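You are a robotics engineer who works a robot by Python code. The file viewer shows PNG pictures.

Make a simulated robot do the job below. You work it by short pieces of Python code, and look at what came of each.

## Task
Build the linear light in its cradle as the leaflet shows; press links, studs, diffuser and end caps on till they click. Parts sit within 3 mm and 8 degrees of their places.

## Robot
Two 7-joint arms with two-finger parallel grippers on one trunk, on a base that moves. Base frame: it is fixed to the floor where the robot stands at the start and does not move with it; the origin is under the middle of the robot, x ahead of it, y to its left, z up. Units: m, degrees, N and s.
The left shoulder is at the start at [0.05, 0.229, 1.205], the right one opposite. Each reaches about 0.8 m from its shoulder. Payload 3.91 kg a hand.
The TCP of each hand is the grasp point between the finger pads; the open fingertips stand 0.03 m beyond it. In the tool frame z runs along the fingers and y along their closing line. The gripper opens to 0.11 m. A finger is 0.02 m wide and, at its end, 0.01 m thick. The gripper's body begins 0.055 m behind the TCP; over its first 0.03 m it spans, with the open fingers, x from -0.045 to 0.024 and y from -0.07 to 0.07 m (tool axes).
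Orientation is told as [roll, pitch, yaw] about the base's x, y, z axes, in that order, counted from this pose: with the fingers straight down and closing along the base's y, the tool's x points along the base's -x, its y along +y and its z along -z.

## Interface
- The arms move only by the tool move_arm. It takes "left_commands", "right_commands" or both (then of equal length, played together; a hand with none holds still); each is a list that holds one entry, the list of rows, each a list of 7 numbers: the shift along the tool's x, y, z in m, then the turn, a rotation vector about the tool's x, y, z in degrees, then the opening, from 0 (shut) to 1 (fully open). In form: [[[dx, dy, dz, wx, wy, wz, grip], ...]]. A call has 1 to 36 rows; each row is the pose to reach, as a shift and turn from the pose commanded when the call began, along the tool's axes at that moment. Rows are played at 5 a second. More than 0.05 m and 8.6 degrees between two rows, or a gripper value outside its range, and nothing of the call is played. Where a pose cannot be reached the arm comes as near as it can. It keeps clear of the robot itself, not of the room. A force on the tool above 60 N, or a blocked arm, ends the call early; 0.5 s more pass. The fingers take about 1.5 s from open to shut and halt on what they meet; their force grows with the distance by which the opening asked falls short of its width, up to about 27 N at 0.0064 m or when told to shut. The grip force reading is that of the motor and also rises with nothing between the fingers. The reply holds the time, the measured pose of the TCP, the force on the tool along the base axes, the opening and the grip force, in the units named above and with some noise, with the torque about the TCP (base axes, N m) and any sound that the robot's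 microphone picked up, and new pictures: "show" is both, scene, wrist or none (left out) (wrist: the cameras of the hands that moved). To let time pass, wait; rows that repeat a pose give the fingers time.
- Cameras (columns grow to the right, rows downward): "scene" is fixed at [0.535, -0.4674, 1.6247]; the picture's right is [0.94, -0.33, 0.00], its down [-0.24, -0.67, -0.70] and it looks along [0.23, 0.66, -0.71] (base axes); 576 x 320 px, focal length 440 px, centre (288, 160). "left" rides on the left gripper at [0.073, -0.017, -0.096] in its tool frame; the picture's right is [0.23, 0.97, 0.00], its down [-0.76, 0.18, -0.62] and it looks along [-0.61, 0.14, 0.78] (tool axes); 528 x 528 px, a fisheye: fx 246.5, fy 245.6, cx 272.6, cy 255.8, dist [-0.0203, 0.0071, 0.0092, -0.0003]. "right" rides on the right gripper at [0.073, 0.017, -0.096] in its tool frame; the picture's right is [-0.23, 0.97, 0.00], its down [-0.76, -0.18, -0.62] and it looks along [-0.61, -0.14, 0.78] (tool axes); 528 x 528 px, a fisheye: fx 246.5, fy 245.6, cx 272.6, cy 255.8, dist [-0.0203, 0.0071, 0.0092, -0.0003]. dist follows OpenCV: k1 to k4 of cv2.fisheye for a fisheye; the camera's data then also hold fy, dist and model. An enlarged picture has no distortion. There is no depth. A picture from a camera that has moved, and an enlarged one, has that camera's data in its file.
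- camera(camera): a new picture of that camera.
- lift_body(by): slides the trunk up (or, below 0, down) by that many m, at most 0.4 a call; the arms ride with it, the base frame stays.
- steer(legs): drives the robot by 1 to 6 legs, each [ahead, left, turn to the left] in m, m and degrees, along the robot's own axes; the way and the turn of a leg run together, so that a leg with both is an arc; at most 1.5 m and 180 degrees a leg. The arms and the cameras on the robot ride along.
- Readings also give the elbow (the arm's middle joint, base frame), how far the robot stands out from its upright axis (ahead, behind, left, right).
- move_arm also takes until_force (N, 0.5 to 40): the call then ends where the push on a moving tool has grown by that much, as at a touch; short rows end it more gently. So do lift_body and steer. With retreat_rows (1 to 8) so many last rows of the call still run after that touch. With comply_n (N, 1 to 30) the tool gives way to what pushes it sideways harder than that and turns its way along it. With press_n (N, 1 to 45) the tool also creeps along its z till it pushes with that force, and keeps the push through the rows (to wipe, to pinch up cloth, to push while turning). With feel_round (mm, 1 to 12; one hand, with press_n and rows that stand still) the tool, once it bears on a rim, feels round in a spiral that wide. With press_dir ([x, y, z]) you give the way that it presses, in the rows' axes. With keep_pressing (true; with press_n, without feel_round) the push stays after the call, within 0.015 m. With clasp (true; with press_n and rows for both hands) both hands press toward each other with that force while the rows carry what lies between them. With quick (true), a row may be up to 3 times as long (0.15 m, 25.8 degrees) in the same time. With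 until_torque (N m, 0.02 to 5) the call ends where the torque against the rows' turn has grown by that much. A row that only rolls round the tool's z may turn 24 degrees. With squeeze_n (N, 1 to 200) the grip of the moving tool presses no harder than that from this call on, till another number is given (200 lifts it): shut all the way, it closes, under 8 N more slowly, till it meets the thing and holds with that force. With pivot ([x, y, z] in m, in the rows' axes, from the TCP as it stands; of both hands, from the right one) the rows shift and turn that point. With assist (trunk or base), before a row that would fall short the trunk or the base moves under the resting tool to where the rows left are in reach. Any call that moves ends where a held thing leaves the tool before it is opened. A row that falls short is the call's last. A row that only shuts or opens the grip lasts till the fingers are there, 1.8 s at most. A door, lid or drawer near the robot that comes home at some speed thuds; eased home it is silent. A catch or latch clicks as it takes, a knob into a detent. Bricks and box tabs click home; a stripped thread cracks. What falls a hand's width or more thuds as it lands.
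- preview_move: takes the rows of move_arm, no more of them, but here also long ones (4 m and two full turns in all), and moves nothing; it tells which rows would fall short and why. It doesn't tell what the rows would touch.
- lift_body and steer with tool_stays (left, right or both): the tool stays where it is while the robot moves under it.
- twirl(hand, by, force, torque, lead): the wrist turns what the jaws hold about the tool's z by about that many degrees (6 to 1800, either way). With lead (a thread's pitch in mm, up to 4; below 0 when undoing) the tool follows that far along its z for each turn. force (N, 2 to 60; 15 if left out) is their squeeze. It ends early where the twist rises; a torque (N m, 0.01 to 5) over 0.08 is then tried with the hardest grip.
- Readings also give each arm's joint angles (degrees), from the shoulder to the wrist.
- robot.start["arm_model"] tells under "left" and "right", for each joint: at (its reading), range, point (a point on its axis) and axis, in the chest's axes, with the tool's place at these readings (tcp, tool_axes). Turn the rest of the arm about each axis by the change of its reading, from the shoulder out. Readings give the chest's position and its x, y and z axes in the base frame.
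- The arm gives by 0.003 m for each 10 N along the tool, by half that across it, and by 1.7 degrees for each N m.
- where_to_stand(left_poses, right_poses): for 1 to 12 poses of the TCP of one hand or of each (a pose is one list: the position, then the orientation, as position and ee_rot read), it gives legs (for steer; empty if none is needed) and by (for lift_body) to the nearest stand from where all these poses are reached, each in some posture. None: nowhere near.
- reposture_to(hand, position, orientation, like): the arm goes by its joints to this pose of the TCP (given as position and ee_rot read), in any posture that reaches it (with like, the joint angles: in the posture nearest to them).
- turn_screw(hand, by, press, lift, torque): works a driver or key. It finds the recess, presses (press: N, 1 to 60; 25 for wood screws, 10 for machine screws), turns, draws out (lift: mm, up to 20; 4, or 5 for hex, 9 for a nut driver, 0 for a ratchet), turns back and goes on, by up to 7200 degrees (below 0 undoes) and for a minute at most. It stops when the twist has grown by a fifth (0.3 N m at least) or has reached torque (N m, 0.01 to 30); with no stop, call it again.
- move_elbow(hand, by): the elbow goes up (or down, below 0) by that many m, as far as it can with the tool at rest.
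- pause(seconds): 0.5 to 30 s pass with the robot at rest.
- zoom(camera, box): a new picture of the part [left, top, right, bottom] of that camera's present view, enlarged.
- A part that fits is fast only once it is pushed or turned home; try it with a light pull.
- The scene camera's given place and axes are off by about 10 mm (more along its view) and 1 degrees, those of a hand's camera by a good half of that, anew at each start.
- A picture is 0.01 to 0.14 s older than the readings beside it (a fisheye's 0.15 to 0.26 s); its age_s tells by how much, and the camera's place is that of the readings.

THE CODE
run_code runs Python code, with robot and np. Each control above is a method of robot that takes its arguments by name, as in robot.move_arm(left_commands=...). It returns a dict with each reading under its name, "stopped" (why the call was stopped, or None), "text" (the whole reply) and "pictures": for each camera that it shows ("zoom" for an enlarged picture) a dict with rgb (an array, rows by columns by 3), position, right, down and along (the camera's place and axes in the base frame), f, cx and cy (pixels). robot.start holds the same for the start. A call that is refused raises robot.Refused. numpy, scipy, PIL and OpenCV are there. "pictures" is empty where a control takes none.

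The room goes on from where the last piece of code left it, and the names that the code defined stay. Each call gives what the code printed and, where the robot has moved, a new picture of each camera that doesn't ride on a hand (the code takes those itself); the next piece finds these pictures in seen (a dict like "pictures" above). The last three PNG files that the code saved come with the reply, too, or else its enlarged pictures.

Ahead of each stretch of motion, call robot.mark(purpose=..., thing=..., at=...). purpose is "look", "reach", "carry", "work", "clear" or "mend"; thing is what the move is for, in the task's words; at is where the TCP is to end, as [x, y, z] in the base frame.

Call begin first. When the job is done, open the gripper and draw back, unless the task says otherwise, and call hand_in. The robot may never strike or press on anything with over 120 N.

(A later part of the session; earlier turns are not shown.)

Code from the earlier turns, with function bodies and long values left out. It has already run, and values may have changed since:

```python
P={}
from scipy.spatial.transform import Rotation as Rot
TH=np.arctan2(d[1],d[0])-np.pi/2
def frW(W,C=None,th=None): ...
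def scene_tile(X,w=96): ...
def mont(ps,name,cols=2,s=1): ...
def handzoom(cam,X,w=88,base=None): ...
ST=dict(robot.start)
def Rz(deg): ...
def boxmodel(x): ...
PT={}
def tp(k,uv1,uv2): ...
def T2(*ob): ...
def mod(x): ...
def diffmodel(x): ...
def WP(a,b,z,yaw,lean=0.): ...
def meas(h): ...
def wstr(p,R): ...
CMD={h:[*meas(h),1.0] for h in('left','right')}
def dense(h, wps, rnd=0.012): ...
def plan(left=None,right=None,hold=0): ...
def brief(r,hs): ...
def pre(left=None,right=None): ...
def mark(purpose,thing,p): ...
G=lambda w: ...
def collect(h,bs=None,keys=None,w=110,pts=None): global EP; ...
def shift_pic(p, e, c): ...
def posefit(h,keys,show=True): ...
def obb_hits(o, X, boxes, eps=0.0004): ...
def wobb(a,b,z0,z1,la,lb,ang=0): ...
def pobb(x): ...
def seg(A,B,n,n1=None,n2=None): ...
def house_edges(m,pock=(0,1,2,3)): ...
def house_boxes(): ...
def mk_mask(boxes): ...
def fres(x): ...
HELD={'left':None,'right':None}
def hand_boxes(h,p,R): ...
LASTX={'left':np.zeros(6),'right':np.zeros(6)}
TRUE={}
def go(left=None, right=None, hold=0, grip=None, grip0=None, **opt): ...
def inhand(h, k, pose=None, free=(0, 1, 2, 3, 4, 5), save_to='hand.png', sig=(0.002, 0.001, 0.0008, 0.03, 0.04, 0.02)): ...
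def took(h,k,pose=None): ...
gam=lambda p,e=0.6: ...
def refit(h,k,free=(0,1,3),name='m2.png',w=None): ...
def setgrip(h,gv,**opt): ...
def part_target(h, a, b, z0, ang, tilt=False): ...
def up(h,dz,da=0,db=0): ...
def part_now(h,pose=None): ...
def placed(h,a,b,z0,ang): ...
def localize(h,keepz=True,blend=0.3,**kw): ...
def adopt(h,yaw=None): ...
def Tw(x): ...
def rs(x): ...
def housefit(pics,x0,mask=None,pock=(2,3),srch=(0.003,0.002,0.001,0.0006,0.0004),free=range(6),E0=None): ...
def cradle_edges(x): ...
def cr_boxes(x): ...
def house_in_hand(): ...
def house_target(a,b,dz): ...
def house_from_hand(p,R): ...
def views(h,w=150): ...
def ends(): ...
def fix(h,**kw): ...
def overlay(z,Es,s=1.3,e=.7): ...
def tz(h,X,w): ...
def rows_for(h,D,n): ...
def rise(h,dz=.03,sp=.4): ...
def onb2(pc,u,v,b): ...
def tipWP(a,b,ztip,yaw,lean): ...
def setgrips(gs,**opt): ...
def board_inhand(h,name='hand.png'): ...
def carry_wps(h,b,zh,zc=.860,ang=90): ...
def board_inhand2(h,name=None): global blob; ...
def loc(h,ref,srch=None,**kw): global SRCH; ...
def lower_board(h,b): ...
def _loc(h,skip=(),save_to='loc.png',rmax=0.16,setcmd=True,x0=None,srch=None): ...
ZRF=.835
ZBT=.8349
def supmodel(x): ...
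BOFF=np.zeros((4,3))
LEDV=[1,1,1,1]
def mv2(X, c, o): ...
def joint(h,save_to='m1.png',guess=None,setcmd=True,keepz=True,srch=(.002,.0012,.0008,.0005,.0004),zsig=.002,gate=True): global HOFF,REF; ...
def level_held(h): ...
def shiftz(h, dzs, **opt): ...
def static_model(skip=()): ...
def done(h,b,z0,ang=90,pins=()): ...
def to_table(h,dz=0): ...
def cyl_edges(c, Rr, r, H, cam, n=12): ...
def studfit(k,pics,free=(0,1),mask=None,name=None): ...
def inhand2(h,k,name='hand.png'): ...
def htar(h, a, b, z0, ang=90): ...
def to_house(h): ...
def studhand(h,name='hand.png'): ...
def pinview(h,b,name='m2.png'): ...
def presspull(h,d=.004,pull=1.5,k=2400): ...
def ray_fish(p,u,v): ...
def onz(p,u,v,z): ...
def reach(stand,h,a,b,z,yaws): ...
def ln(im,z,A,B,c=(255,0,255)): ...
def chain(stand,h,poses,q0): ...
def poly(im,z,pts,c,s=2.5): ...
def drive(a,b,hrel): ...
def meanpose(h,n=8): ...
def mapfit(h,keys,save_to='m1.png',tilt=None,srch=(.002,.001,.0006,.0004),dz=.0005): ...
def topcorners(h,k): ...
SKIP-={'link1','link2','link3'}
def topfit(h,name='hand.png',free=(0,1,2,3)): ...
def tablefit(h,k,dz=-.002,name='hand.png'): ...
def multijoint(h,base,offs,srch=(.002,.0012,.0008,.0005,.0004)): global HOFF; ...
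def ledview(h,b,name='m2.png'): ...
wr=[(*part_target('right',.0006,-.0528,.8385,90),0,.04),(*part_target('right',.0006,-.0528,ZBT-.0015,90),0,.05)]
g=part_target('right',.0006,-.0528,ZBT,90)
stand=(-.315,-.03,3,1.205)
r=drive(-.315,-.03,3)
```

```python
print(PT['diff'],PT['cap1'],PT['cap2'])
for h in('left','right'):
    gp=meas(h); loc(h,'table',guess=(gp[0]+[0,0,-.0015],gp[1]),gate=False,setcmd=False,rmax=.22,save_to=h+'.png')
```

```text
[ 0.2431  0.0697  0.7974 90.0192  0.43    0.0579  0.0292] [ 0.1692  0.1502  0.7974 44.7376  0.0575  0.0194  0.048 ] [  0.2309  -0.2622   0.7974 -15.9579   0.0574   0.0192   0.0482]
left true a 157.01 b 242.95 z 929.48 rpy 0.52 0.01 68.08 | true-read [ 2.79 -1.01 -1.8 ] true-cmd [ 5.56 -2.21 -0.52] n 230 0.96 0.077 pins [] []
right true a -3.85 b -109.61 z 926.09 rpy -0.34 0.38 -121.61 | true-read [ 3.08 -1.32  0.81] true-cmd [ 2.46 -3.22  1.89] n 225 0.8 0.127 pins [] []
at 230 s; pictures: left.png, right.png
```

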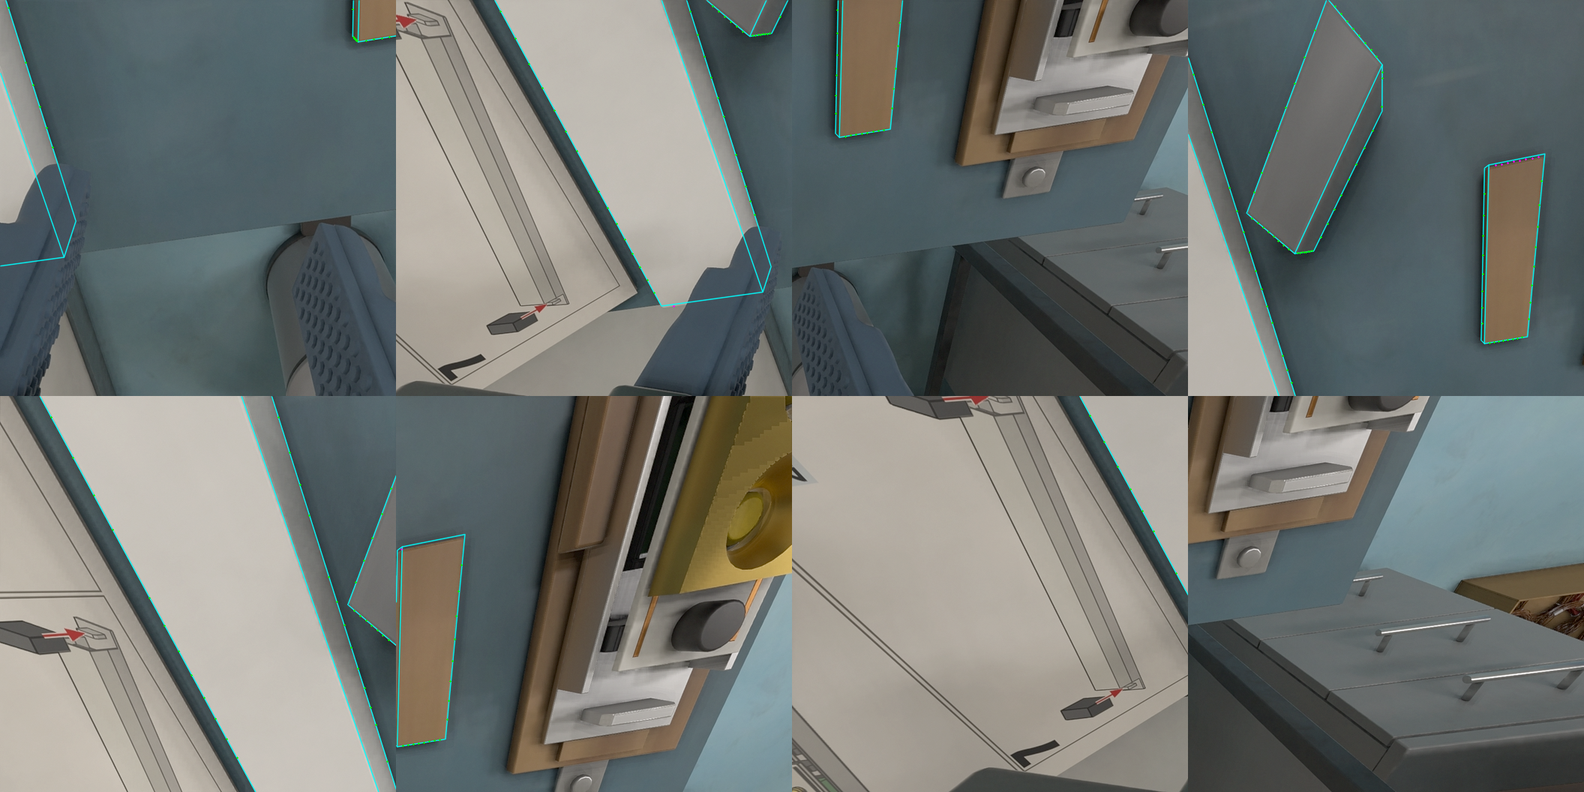

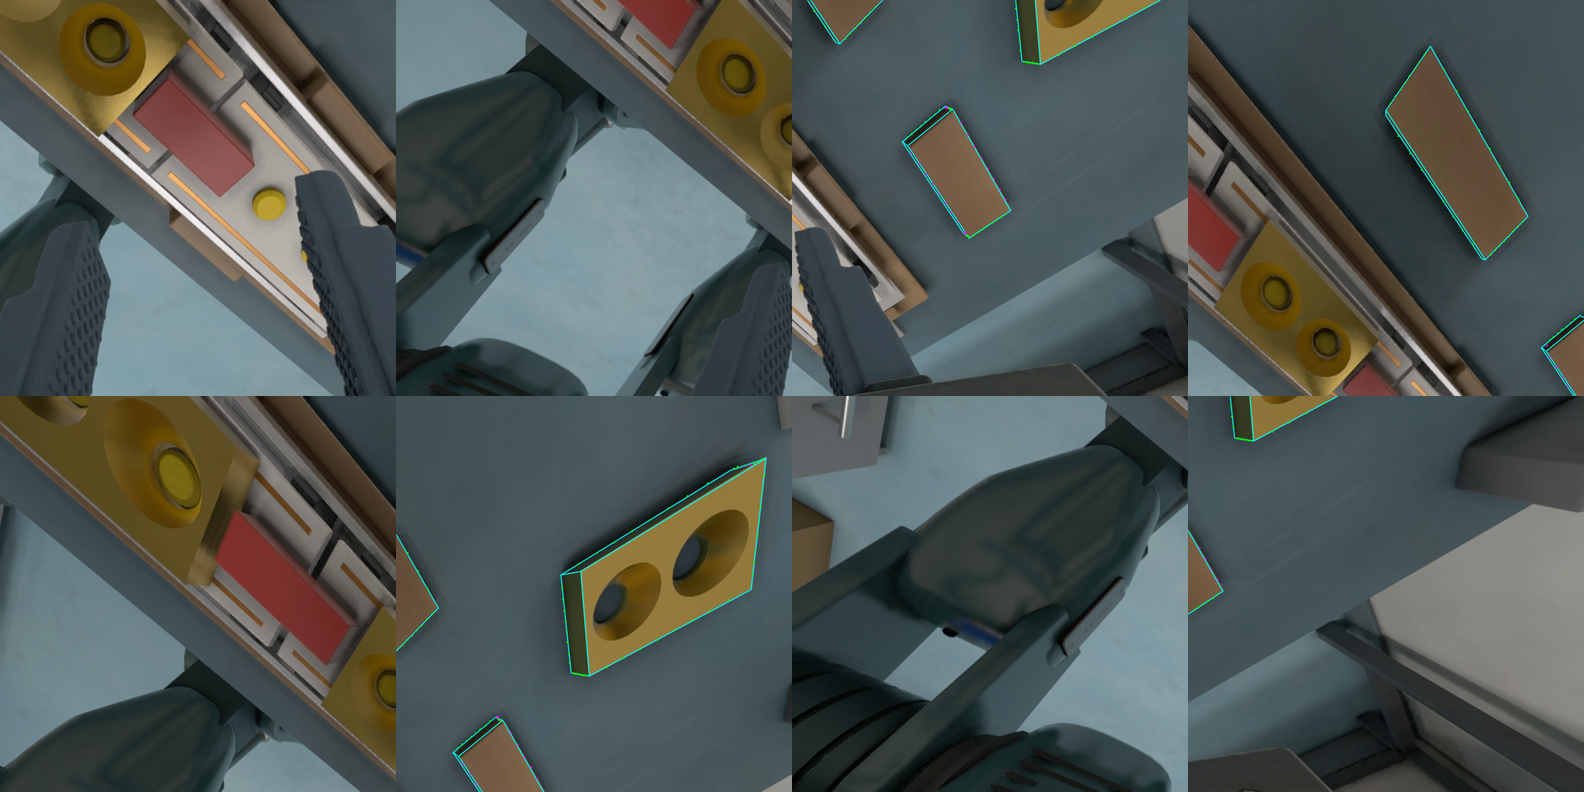

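```python
for h in('left','right'):
    p,R=TRUE[h]; e=Rot.from_matrix(R@CMD[h][1].T).as_rotvec()*[.4,.4,1]; CMD[h][0]=p.copy(); CMD[h][1]=Rot.from_rotvec(e).as_matrix()@CMD[h][1]
x=PT['ref2']; d=PT['diff']
wr=[(*WP(x[0]-.01,x[1],.892,x[3]-8),G(.054)),(*WP(x[0],x[1],.859,x[3]),G(.054),.3)]
wl=[(*WP(d[0]-.005,d[1]+.01,.91,88),G(.072),.5),(*WP(d[0],d[1],.872,d[3]),G(.072),.25)]
pre(right=wr,left=wl); mark('reach','gold reflector',wr[-1][0]); r=go(right=wr,left=wl,hold=2); print(r.get('heard'))
for h in('left','right'):
    gp=meas(h); loc(h,'table',guess=(gp[0]+Rz(np.degrees(TH))@np.array([.0025,-.001,-.0015]),gp[1]),gate=False,setcmd=False,rmax=.24 if h=='left' else .16,save_to=h+'.png',srch=(.002,.0015,.001,.0006,.0004))
```

```text
18 every row is in reach
left F(a,b,z) [ 0.5 -1.  -0.6] T [-0.03, 0.0, -0.01] open 0.0725 grip 0.1 q [76.6, 12.5, -94.3, 59.0, -97.6, 77.4, -45.3]
right F(a,b,z) [-0.5  1.  -0.2] T [0.0, -0.01, -0.03] open 0.0544 grip 0.0 q [70.5, 34.2, -91.1, 90.8, -106.4, 78.4, -103.8]
t 234.5 stopped None ["left joints allow a turn about the tool's z of: [120.0, -220.0]", "right joints allow a turn about the tool's z of: [310.0, -70.0]"] chest z 1.2031
   left est a 243.52 b 69.90 z 871.48 rpy 0.28 -0.25 89.89 | off aim mm [ 0.39  0.23 -0.52] rows 20
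   right est a 166.47 b -155.50 z 859.16 rpy 0.36 0.47 -14.71 | off aim mm [ 0.15 -0.37  0.16] rows 20
None
left true a 242.59 b 69.77 z 870.83 rpy 0.56 0.01 89.75 | true-read [ 1.86 -1.15 -2.45] true-cmd [-0.54  0.1  -1.17] n 160 0.88 0.046 pins [] []
right true a 165.84 b -155.98 z 857.14 rpy 0.16 0.12 -14.75 | true-read [ 2.45 -1.8  -1.2 ] true-cmd [-0.49 -0.85 -1.86] n 191 0.91 0.087 pins [] []
at 235 s; pictures: scene, left.png, right.png
```

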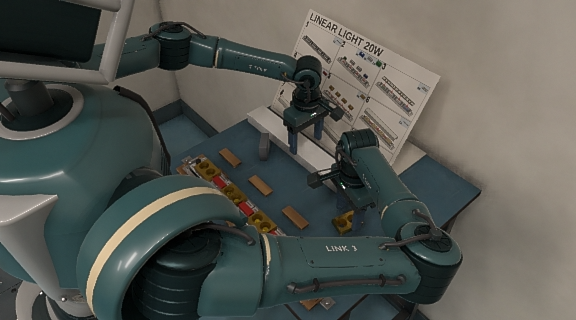

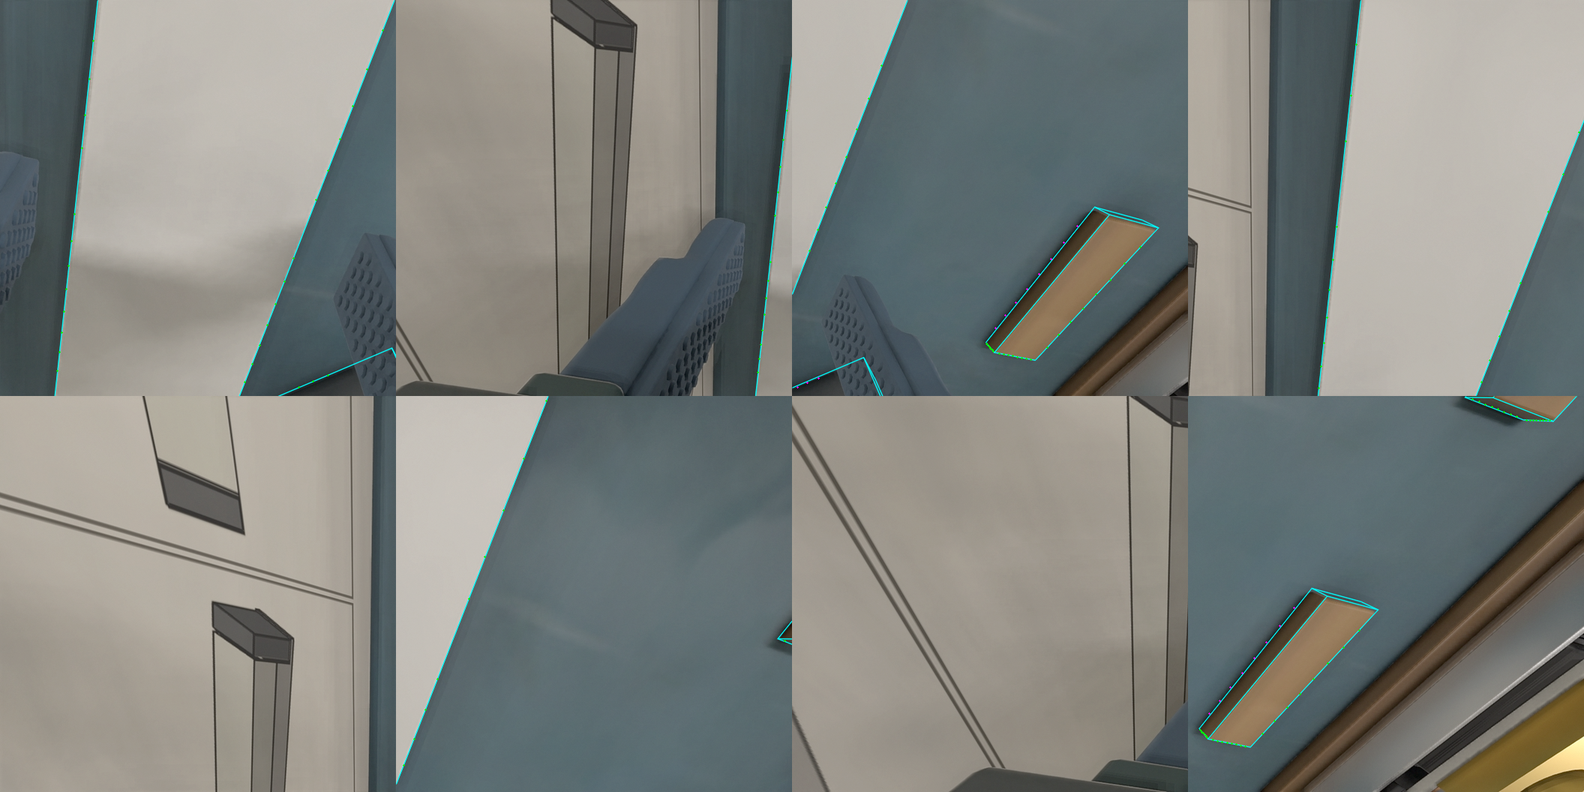

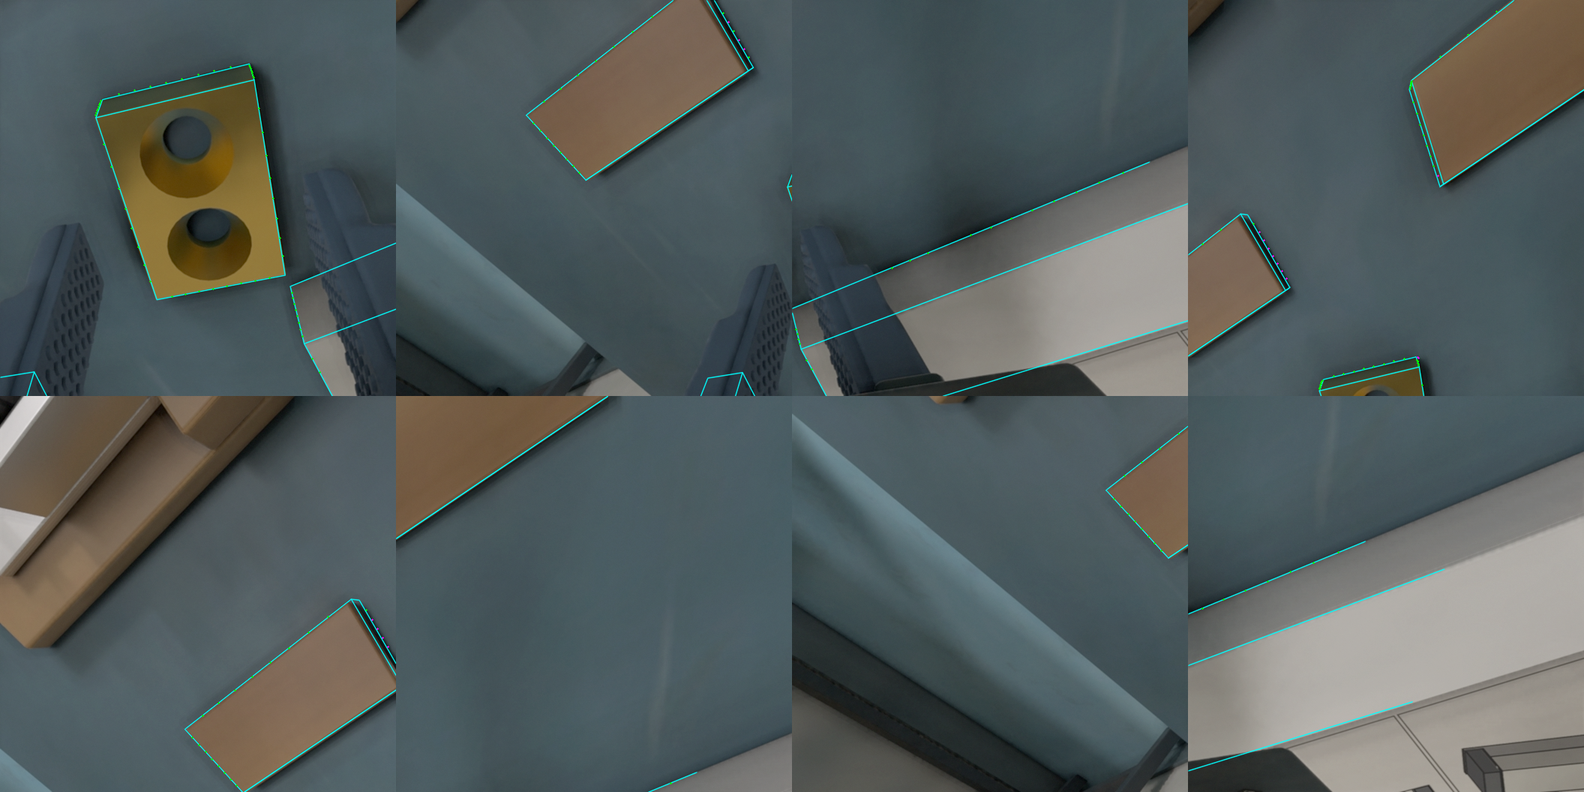

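```python
for h in('left','right'):
    p,R=TRUE[h]; e=Rot.from_matrix(R@CMD[h][1].T).as_rotvec()*[.6,.6,1]; R2=Rot.from_rotvec(e).as_matrix()@CMD[h][1]; tip=np.array([0,0,.033]); CMD[h][0]=p+R@tip-R2@tip; CMD[h][1]=R2
refit('right','ref2',name=None); x=PT['ref2']
wr=[(*WP(x[0],x[1],ZRF,x[3]),G(.054),.2)]; wl=[(*WP(d[0],d[1],.838,d[3]),G(.072),.25)]
mark('reach','gold reflector',wr[-1][0]); r=go(right=wr,left=wl,hold=2); print(r.get('heard'))
loc('left','table',setcmd=False,rmax=.24,save_to='left.png',srch=(.0015,.001,.0006,.0004))
```

```text
ref2 [ 165.97 -155.19  797.49  -14.8 ] change [-0.36 -0.06  0.   -0.1 ] 98 1.0 0.078
left F(a,b,z) [ 0.3 -0.  -0.1] T [0.03, -0.01, 0.0] open 0.0725 grip 0.1 q [73.6, 10.9, -95.2, 55.1, -98.8, 73.9, -46.5]
right F(a,b,z) [-0.3 -0.1  0.8] T [-0.02, 0.03, -0.01] open 0.0544 grip 0.1 q [68.6, 33.2, -92.0, 88.5, -107.8, 76.1, -104.4]
t 236.2 stopped None ["left joints allow a turn about the tool's z of: [120.0, -220.0]", "right joints allow a turn about the tool's z of: [310.0, -70.0]"] chest z 1.2031
   left est a 244.06 b 68.59 z 836.17 rpy 0.21 0.36 90.38 | off aim mm [ 0.93 -1.08 -1.83] rows 8
   right est a 167.24 b -156.47 z 834.82 rpy 0.08 0.07 -14.78 | off aim mm [ 1.27 -1.28 -0.18] rows 8
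None
left true a 243.52 b 69.00 z 838.59 rpy 0.16 0.31 90.34 | true-read [ 1.31 -0.73 -0.03] true-cmd [ 0.39 -0.66  0.59] n 105 0.81 0.037 pins [] []
at 236 s; pictures: scene, left.png
```

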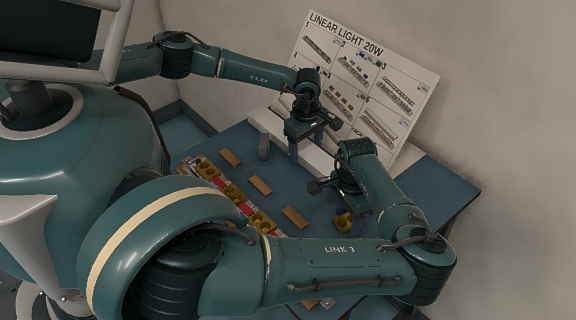

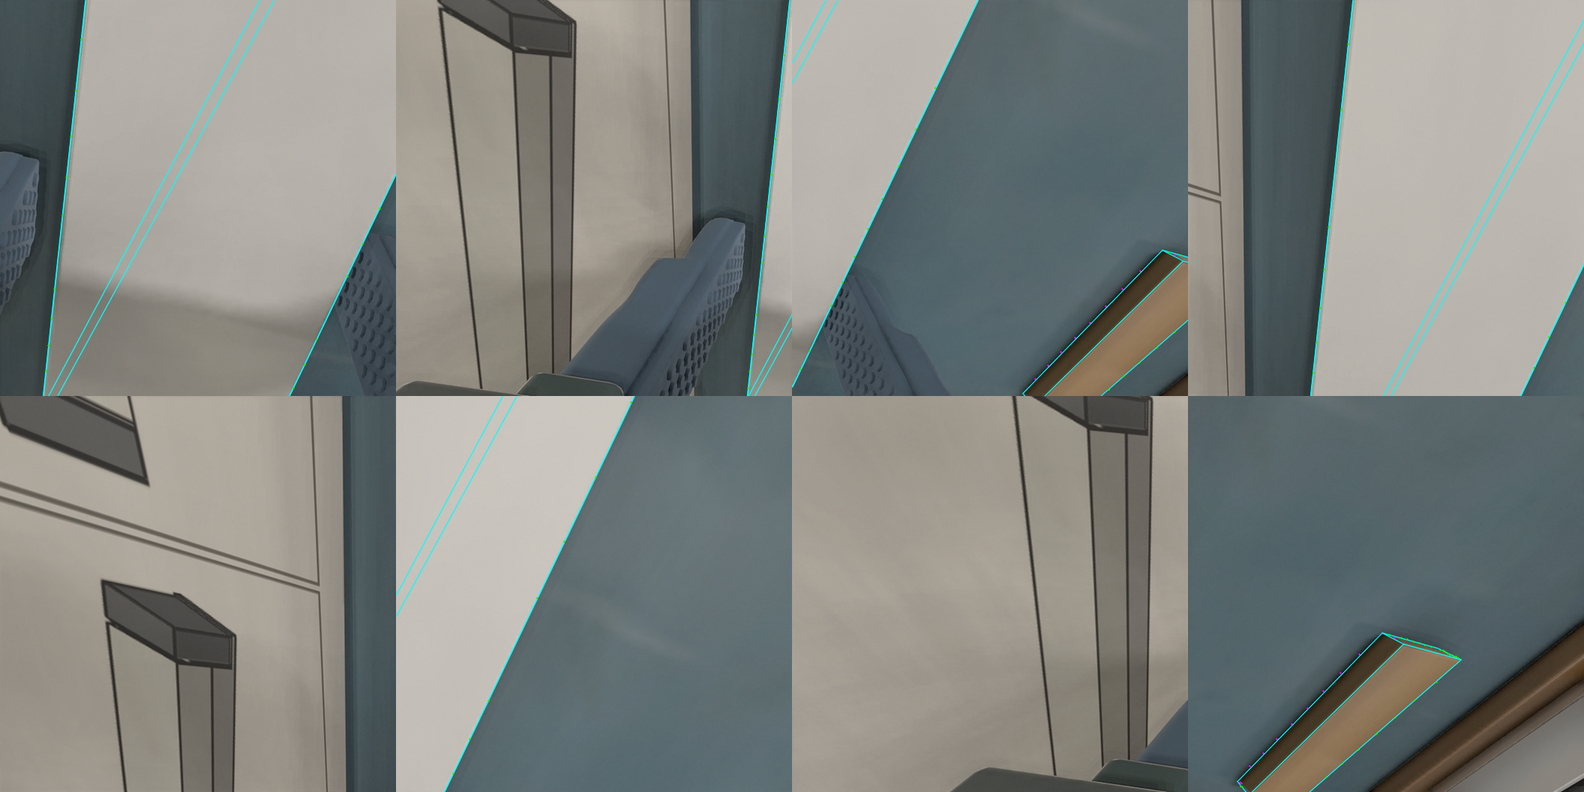

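```python
r=setgrips({'left':0,'right':0},squeeze_n=27); print(r.get('heard'))
p,R=meas('right'); took('right','ref2',(wr[-1][0],CMD['right'][1])); level_held('right'); topfit('right')
loc('left','table',setcmd=False,rmax=.24,save_to=None,srch=(.0012,.0008,.0005,.0004))
took('left','diff',TRUE['left']); print(HELD['left'][1]*1e3,Rot.from_matrix(np.diag([1,1,1.])@HELD['left'][2]).as_euler('xyz',degrees=True))
mont([gam(P['left'],.7),gam(P['right'],.7)],'m1.png',2,1.4)
```

```text
left F(a,b,z) [-0.7  0.1  0. ] T [0.01, -0.04, 0.0] open 0.0575 grip 27.2 q [73.6, 10.9, -95.2, 55.1, -98.8, 73.9, -46.5]
right F(a,b,z) [-0.2 -0.3  0.5] T [0.0, -0.01, 0.0] open 0.0394 grip 27.3 q [68.6, 33.2, -92.2, 88.8, -108.3, 76.1, -103.9]
t 237.3 stopped None ["left joints allow a turn about the tool's z of: [120.0, -220.0]", "right joints allow a turn about the tool's z of: [310.0, -70.0]"] chest z 1.2031
None
ref2 in hand [-0.31 -0.17 30.55] moved [ 0.31 -0.17 -0.  ] 0.0 65 1.0 0.023
left true a 243.19 b 69.75 z 838.61 rpy 0.09 0.24 90.30 | true-read [1.06 0.08 0.  ] true-cmd [0.06 0.08 0.61] n 71 0.8 0.034 pins [] []
[-0.0325  0.0139 26.6368] [ 179.9096    0.2436 -179.7244]
at 237 s; pictures: scene, hand.png, m1.png
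```

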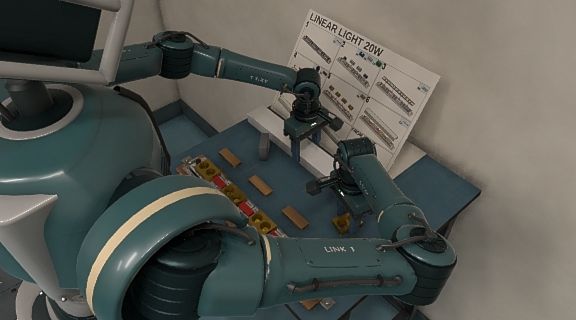

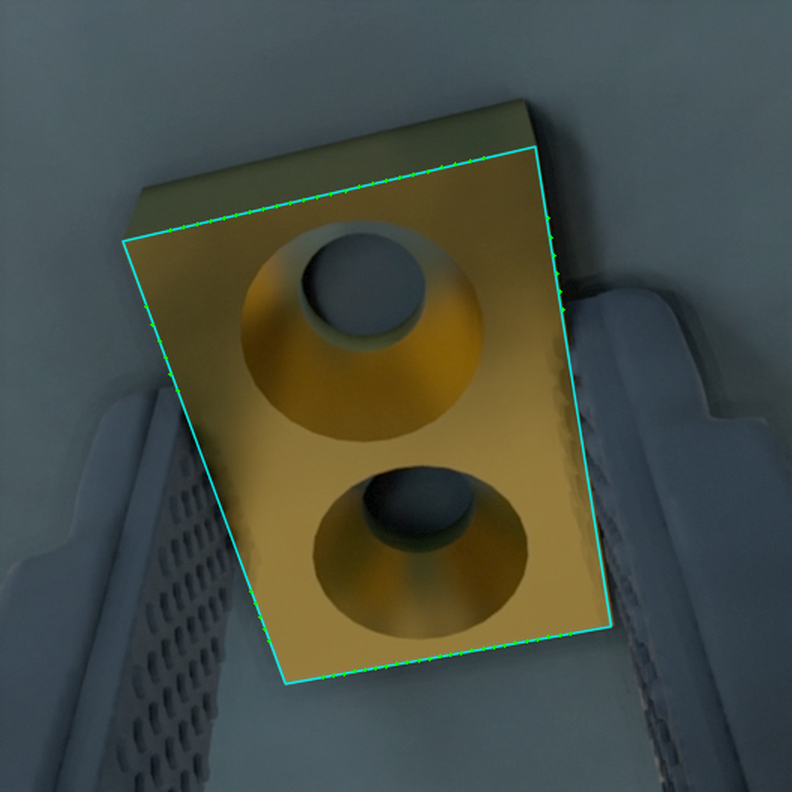

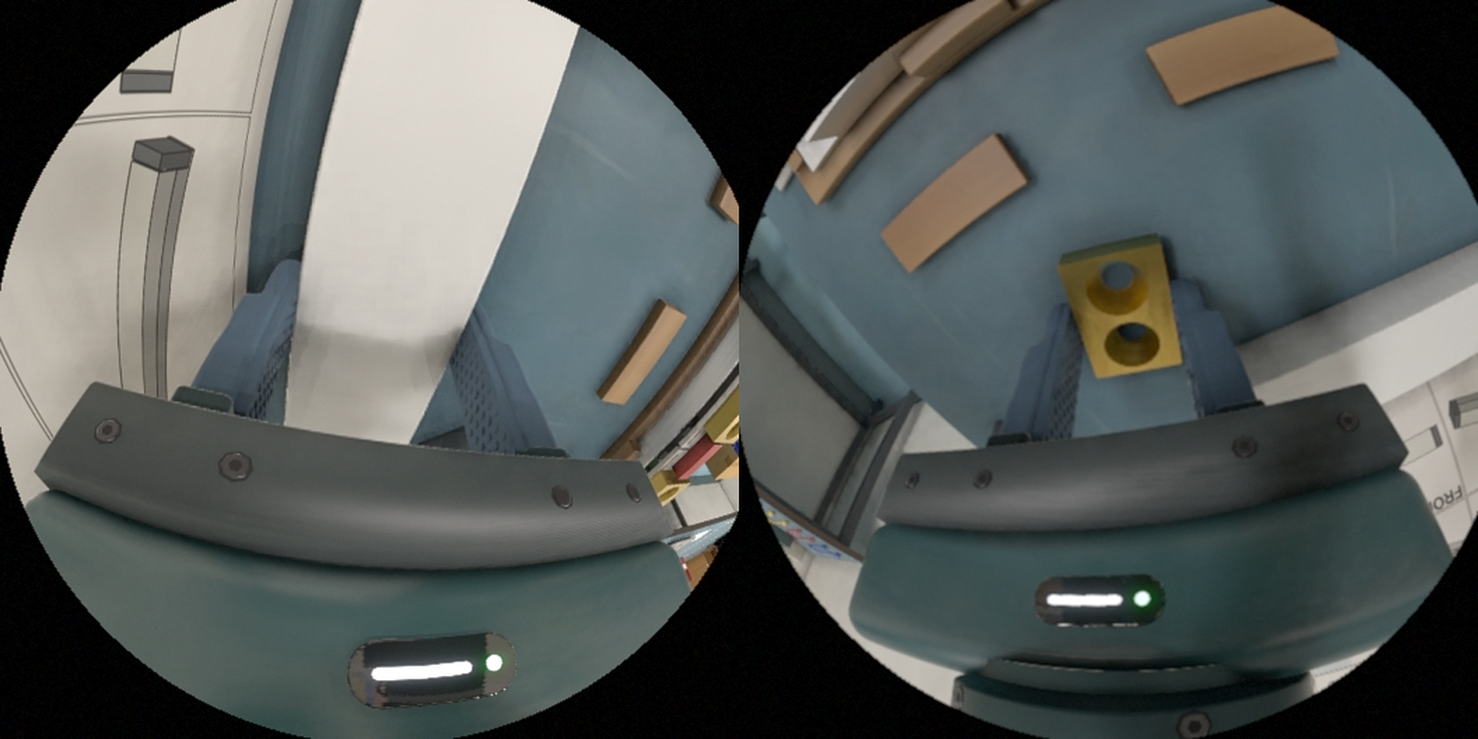

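```python
SKIP|={'ref1','ref3','ref4'}   # their mirror faces mislead the edge fit
wr=[(*up('right',.04),0,.6),(*htar('right',0,-.1575,.868),0,.9),(*htar('right',0,-.1575,.854),0,.2)]
pre(right=wr); mark('carry','gold reflector',wr[-1][0]); r=go(right=wr,hold=2); print(r.get('heard'))
to_house('right'); LEDV[3]=0; BOFF[:]=0
gp=meas('right'); print('read',wstr(*gp),'aim',wstr(*CMD['right'][:2]))
multijoint('right',gp,[(2.4,-1.8,-1.3)]); part_now('right')
```

```text
16 every row is in reach
right F(a,b,z) [-0.9 -0.5  1. ] T [-0.03, 0.03, -0.01] open 0.0394 grip 26.4 q [62.0, 45.1, -87.4, 129.4, -116.2, 89.3, -3.0]
t 241.0 stopped None ["right joints allow a turn about the tool's z of: [190.0, -180.0]"] chest z 1.2055
   right est a 0.56 b -157.12 z 891.78 rpy 0.20 -0.06 -89.83 | off aim mm [ 0.54 -0.73  0.26] rows 18
None
read a -1.90 b -155.31 z 892.98 rpy 0.01 -0.14 -89.91 aim a 0.17 b -157.19 z 891.51 rpy 0.00 0.00 -90.00
right in housing frame a -0.18 b -155.21 z 891.49 rpy 0.16 -0.25 -90.04 | vs guess [-0.68  1.91 -0.19] n 317 0.89 0.09 housing [-0.33 -0.3 ] 0.07
   boards [[0.0, -0.0, -0.0], [-0.0, -0.0, 0.0], [-0.92, -0.46, 1.62], [-0.58, -0.13, 0.15]] pts []
   ref2 bottom centre [  -0.25 -155.68  853.98] roll,pitch,yaw [  0.16  -0.25 -90.04]
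at 241 s; pictures: scene, m1.png
```

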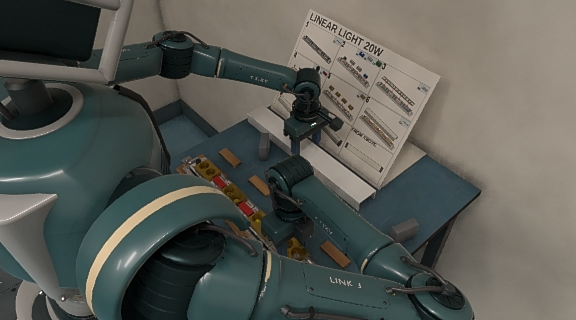

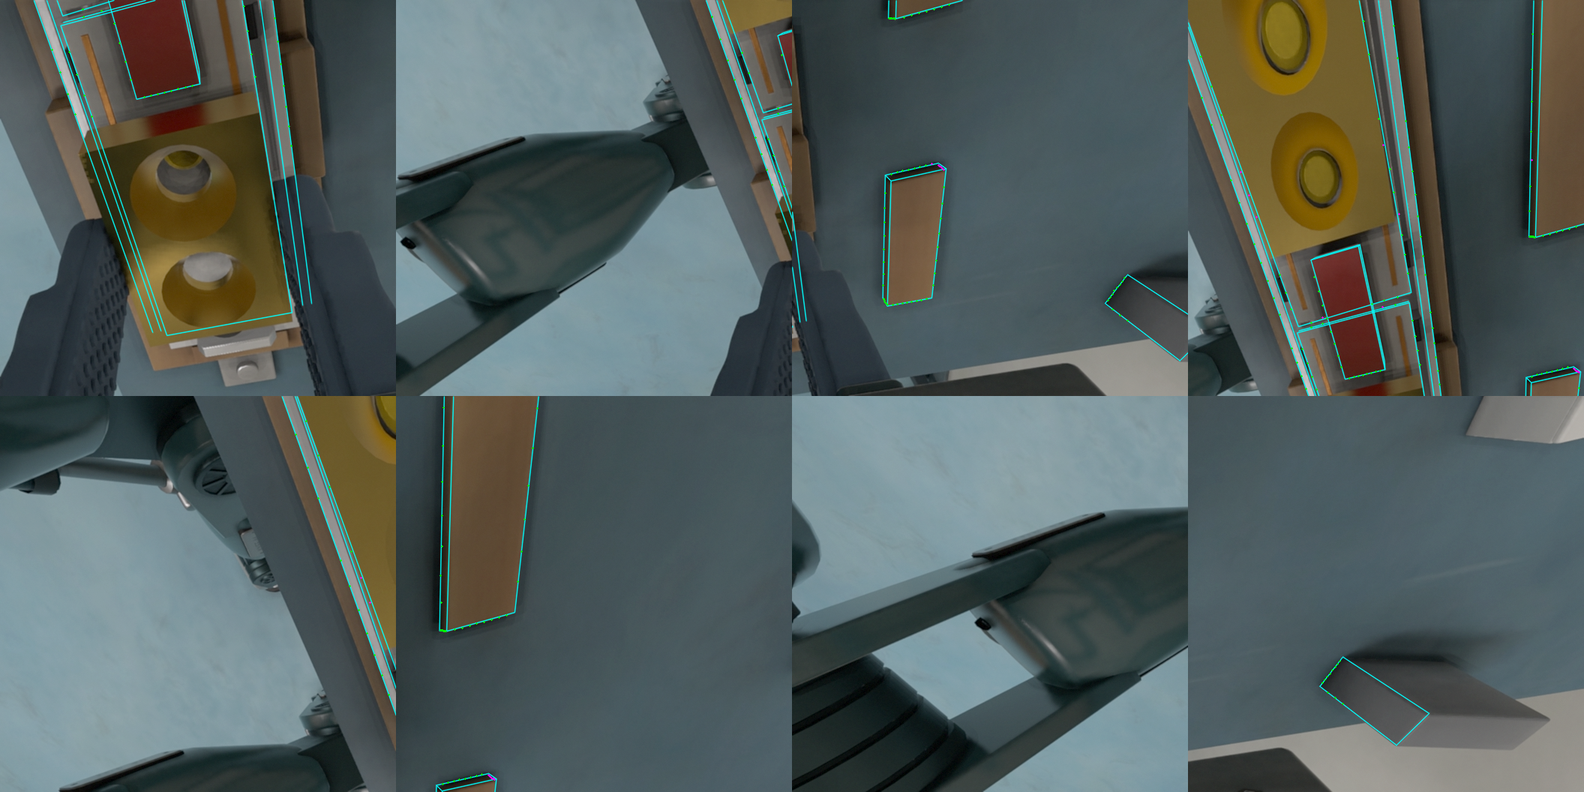

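```python
HOFF=np.array([-.0003,0,.001]); BOFF[:]=0
joint('right',guess=TRUE['right'],keepz=False,save_to=None,srch=(.001,.0006,.0004))
wr=[(*part_target('right',-.0005,-.1569,.8495,90),0,.06),(*part_target('right',-.0005,-.1569,.8400,90),0,.08)]
mark('carry','gold reflector',wr[-1][0]); r=go(right=wr,hold=2)
joint('right',save_to=None,srch=(.0012,.0008,.0005,.0004)); part_now('right'); ledview('right',-.1575)
```

```text
right in housing frame a -0.18 b -155.21 z 891.48 rpy 0.16 -0.25 -90.04 | vs guess [-0.01 -0.01 -0.01] n 300 0.92 0.08 housing [-0.36 -0.28] 0.08
   boards [[0.0, -0.0, -0.0], [-0.0, -0.0, -0.0], [0.56, -0.08, -0.26], [-0.58, -0.13, 0.15]] pts []
right F(a,b,z) [ 0.3 -0.5  0.2] T [0.02, -0.03, 0.0] open 0.0394 grip 27.0 q [60.5, 45.0, -88.6, 128.1, -118.4, 87.8, -3.6]
t 242.9 stopped None ["right joints allow a turn about the tool's z of: [190.0, -180.0]"] chest z 1.2055
   right est a -0.29 b -155.82 z 877.78 rpy 0.16 -0.25 -90.11 | off aim mm [0.04 0.76 0.27] rows 9
right in housing frame a -0.19 b -156.00 z 877.45 rpy 0.18 -0.24 -90.02 | vs guess [ 0.13  0.59 -0.07] n 270 0.98 0.058 housing [-0.34 -0.4 ] 0.06
   boards [[0.0, -0.0, -0.0], [-0.0, -0.0, -0.0], [0.54, -0.02, -0.32], [-0.68, 0.77, -0.02]] pts []
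   ref2 bottom centre [  -0.25 -156.47  839.94] roll,pitch,yaw [  0.18  -0.24 -90.02]
at 243 s; pictures: scene, m2.png
```

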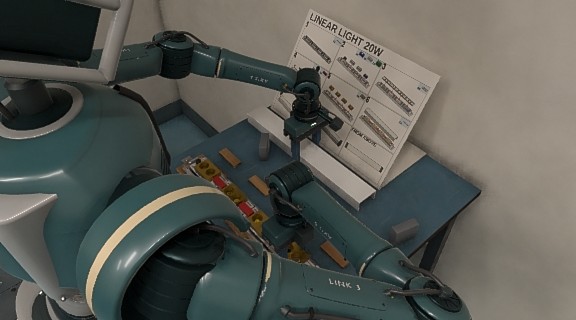

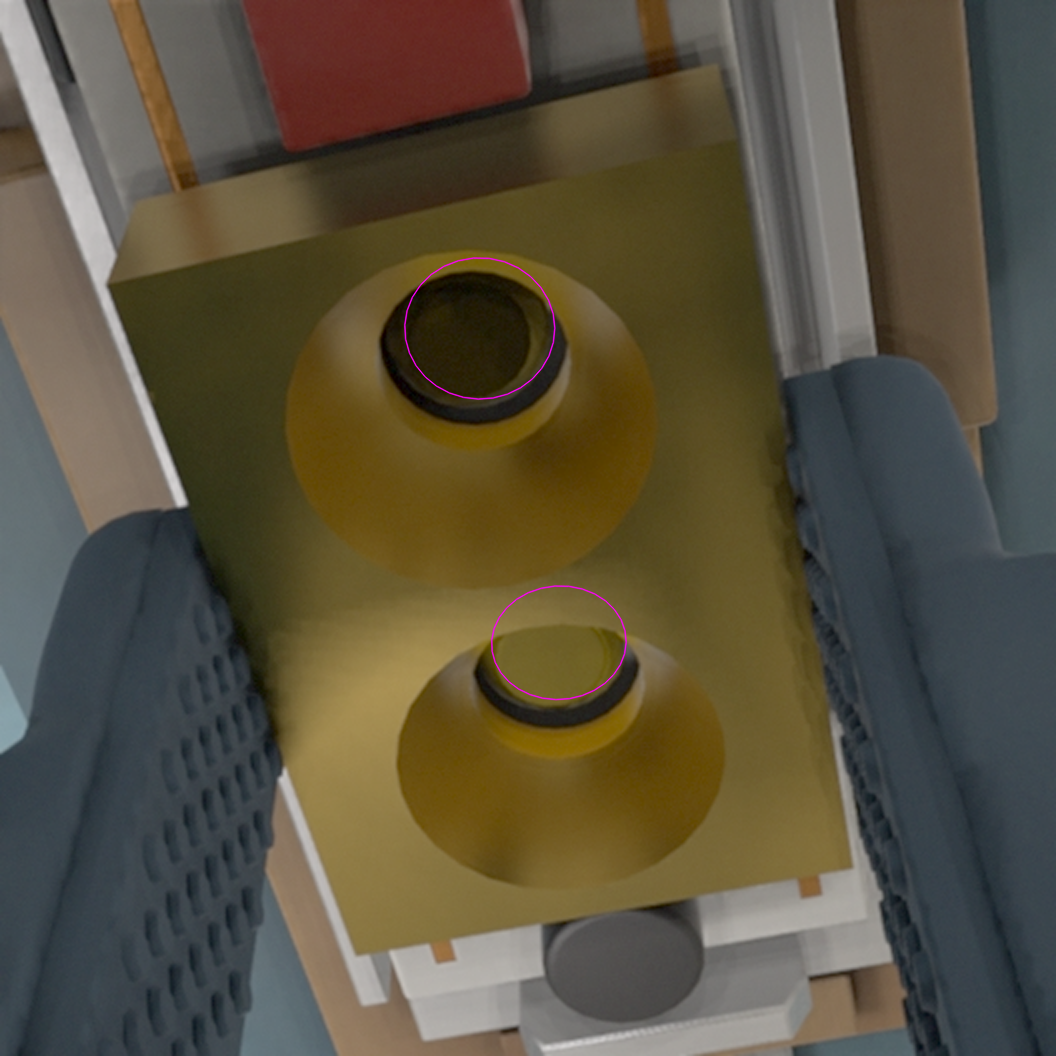

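```python
wr=[(*part_target('right',-.0005,-.1567,ZBT-.001,90),0,.05)]
mark('carry','gold reflector',wr[-1][0]); r=go(right=wr,until_force=3,hold=1); print(r.get('heard'))
g=part_target('right',-.0005,-.1567,ZBT,90)
joint('right',save_to=None,setcmd=False,gate=False,guess=g,srch=(.0012,.0008,.0005,.0004)); part_now('right'); ledview('right',-.1575)
```

```text
right F(a,b,z) [ 0.3  0.3 -0.1] T [-0.02, 0.01, -0.01] open 0.0394 grip 27.3 q [60.0, 45.1, -88.9, 127.8, -119.1, 87.3, -3.8]
t 244.5 stopped stopped in row 6 (right hand): the force on the tool changed by as much as was asked; the commanded pose now lies on the row's line, as far along as the tool got ["right joints allow a turn about the tool's z of: [200.0, -180.0]", "stopped in row 6 (right hand): the force on the tool changed by as much as was asked; the commanded pose now lies on the row's line, as far along as the tool got"] chest z 1.2054
   right est a -1.47 b -156.36 z 871.22 rpy 0.23 -0.31 -90.02 | off aim mm [-1.15  0.03 -0.19] rows 6
None
right in housing frame a -0.60 b -156.50 z 872.75 rpy 0.16 -0.26 -90.00 | vs guess [-0.27 -0.11  0.34] n 264 0.99 0.06 housing [-0.27 -0.42] 0.03
   boards [[0.0, 0.0, -0.0], [-0.0, -0.0, -0.0], [0.53, 0.04, -0.35], [-0.58, 0.84, 0.07]] pts []
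   ref2 bottom centre [  -0.67 -156.99  835.24] roll,pitch,yaw [  0.16  -0.26 -90.  ]
at 245 s; pictures: scene, m2.png
```

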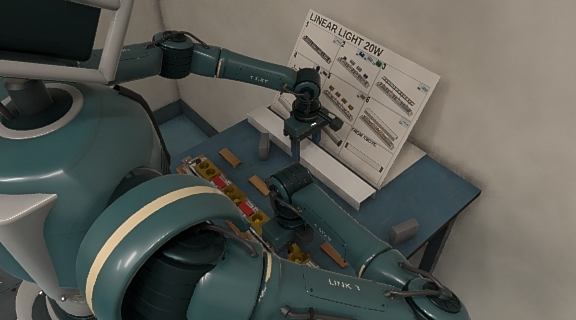

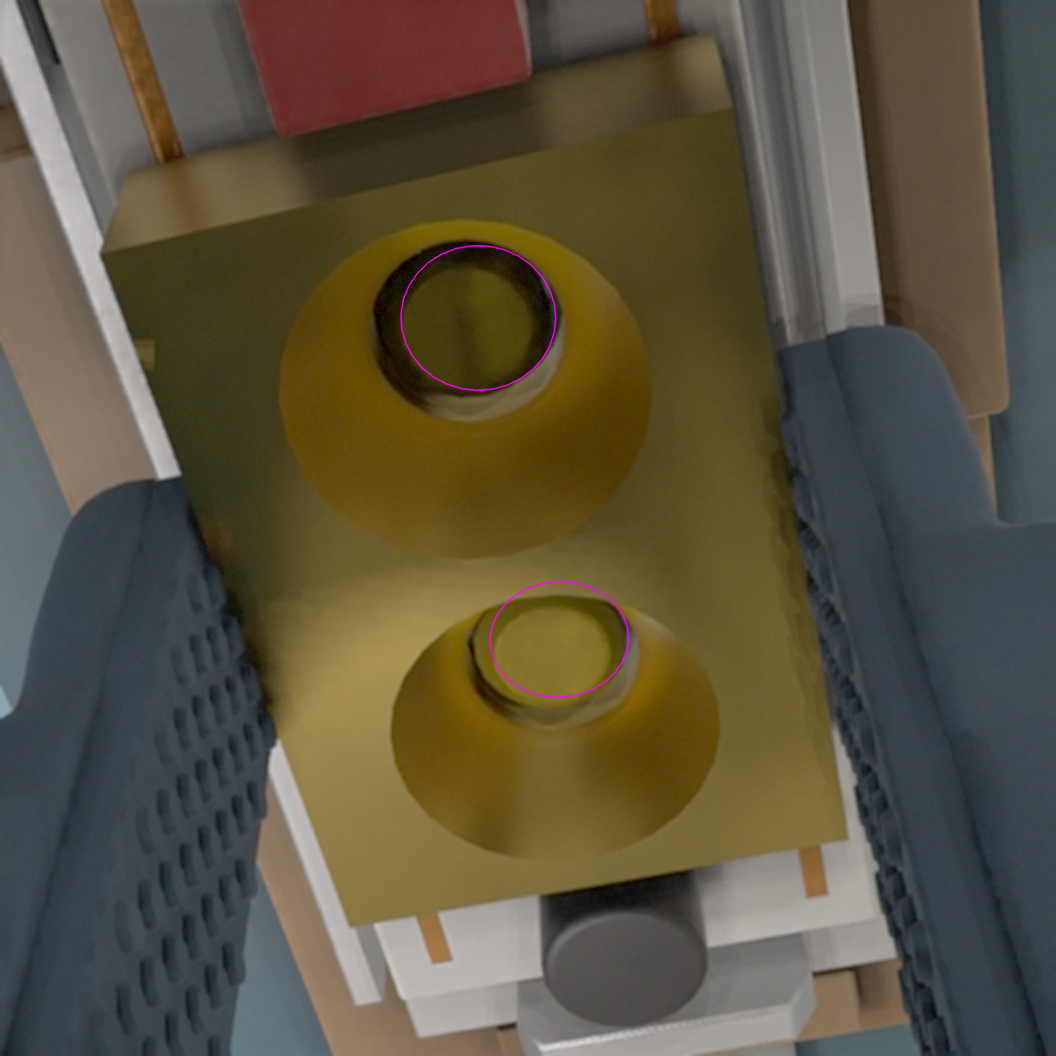

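```python
mark('clear','gold reflector',up('right',.03)[0])
r=setgrip('right',G(.050)); to_table('right',0); done('right',-.157,ZBT); PT['ref2'][0]=-.0006
x=PT['cap2']; yw=x[3]-90
wr=[(*up('right',.03),G(.05),.4),(*WP(.06,-.185,.918,-94),G(.06)),(*WP(x[0]-.005,x[1],.915,yw),G(.072),.9),(*WP(x[0],x[1],.891,yw),G(.072),.3)]
pre(right=wr); mark('reach','end cap',wr[-1][0]); r=go(right=wr,hold=2); print(r.get('heard'))
print('read',wstr(*meas('right')))
zs=[scene_tile(frW([0,b,.84]),70) for b in (.16,.05,-.06,-.18)]
mont([gam(z,.6) for z in zs],'m1.png',2,1.35)
mont([gam(P['right'],.7)],'m2.png',1,1.4)
```

```text
right F(a,b,z) [ 0.4 -0.3 -0.2] T [0.0, 0.06, 0.0] open 0.0497 grip 0.0 q [60.0, 45.1, -88.9, 127.8, -119.1, 87.4, -3.8]
t 245.1 stopped None ["right joints allow a turn about the tool's z of: [200.0, -180.0]"] chest z 1.2055
13 every row is in reach
right F(a,b,z) [-0.1 -0.2 -0.3] T [0.0, 0.01, 0.05] open 0.0722 grip 0.1 q [68.6, 41.2, -78.7, 78.3, -104.8, 83.9, -34.7]
t 248.2 stopped None ["right joints allow a turn about the tool's z of: [210.0, -130.0]"] chest z 1.2055
   right est a 231.52 b -261.49 z 890.36 rpy -0.18 -0.00 -105.99 | off aim mm [ 0.62  0.72 -0.64] rows 15
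None
read a 228.84 b -261.28 z 890.66 rpy -0.29 0.02 -105.96
at 248 s; pictures: scene, m1.png, m2.png
```

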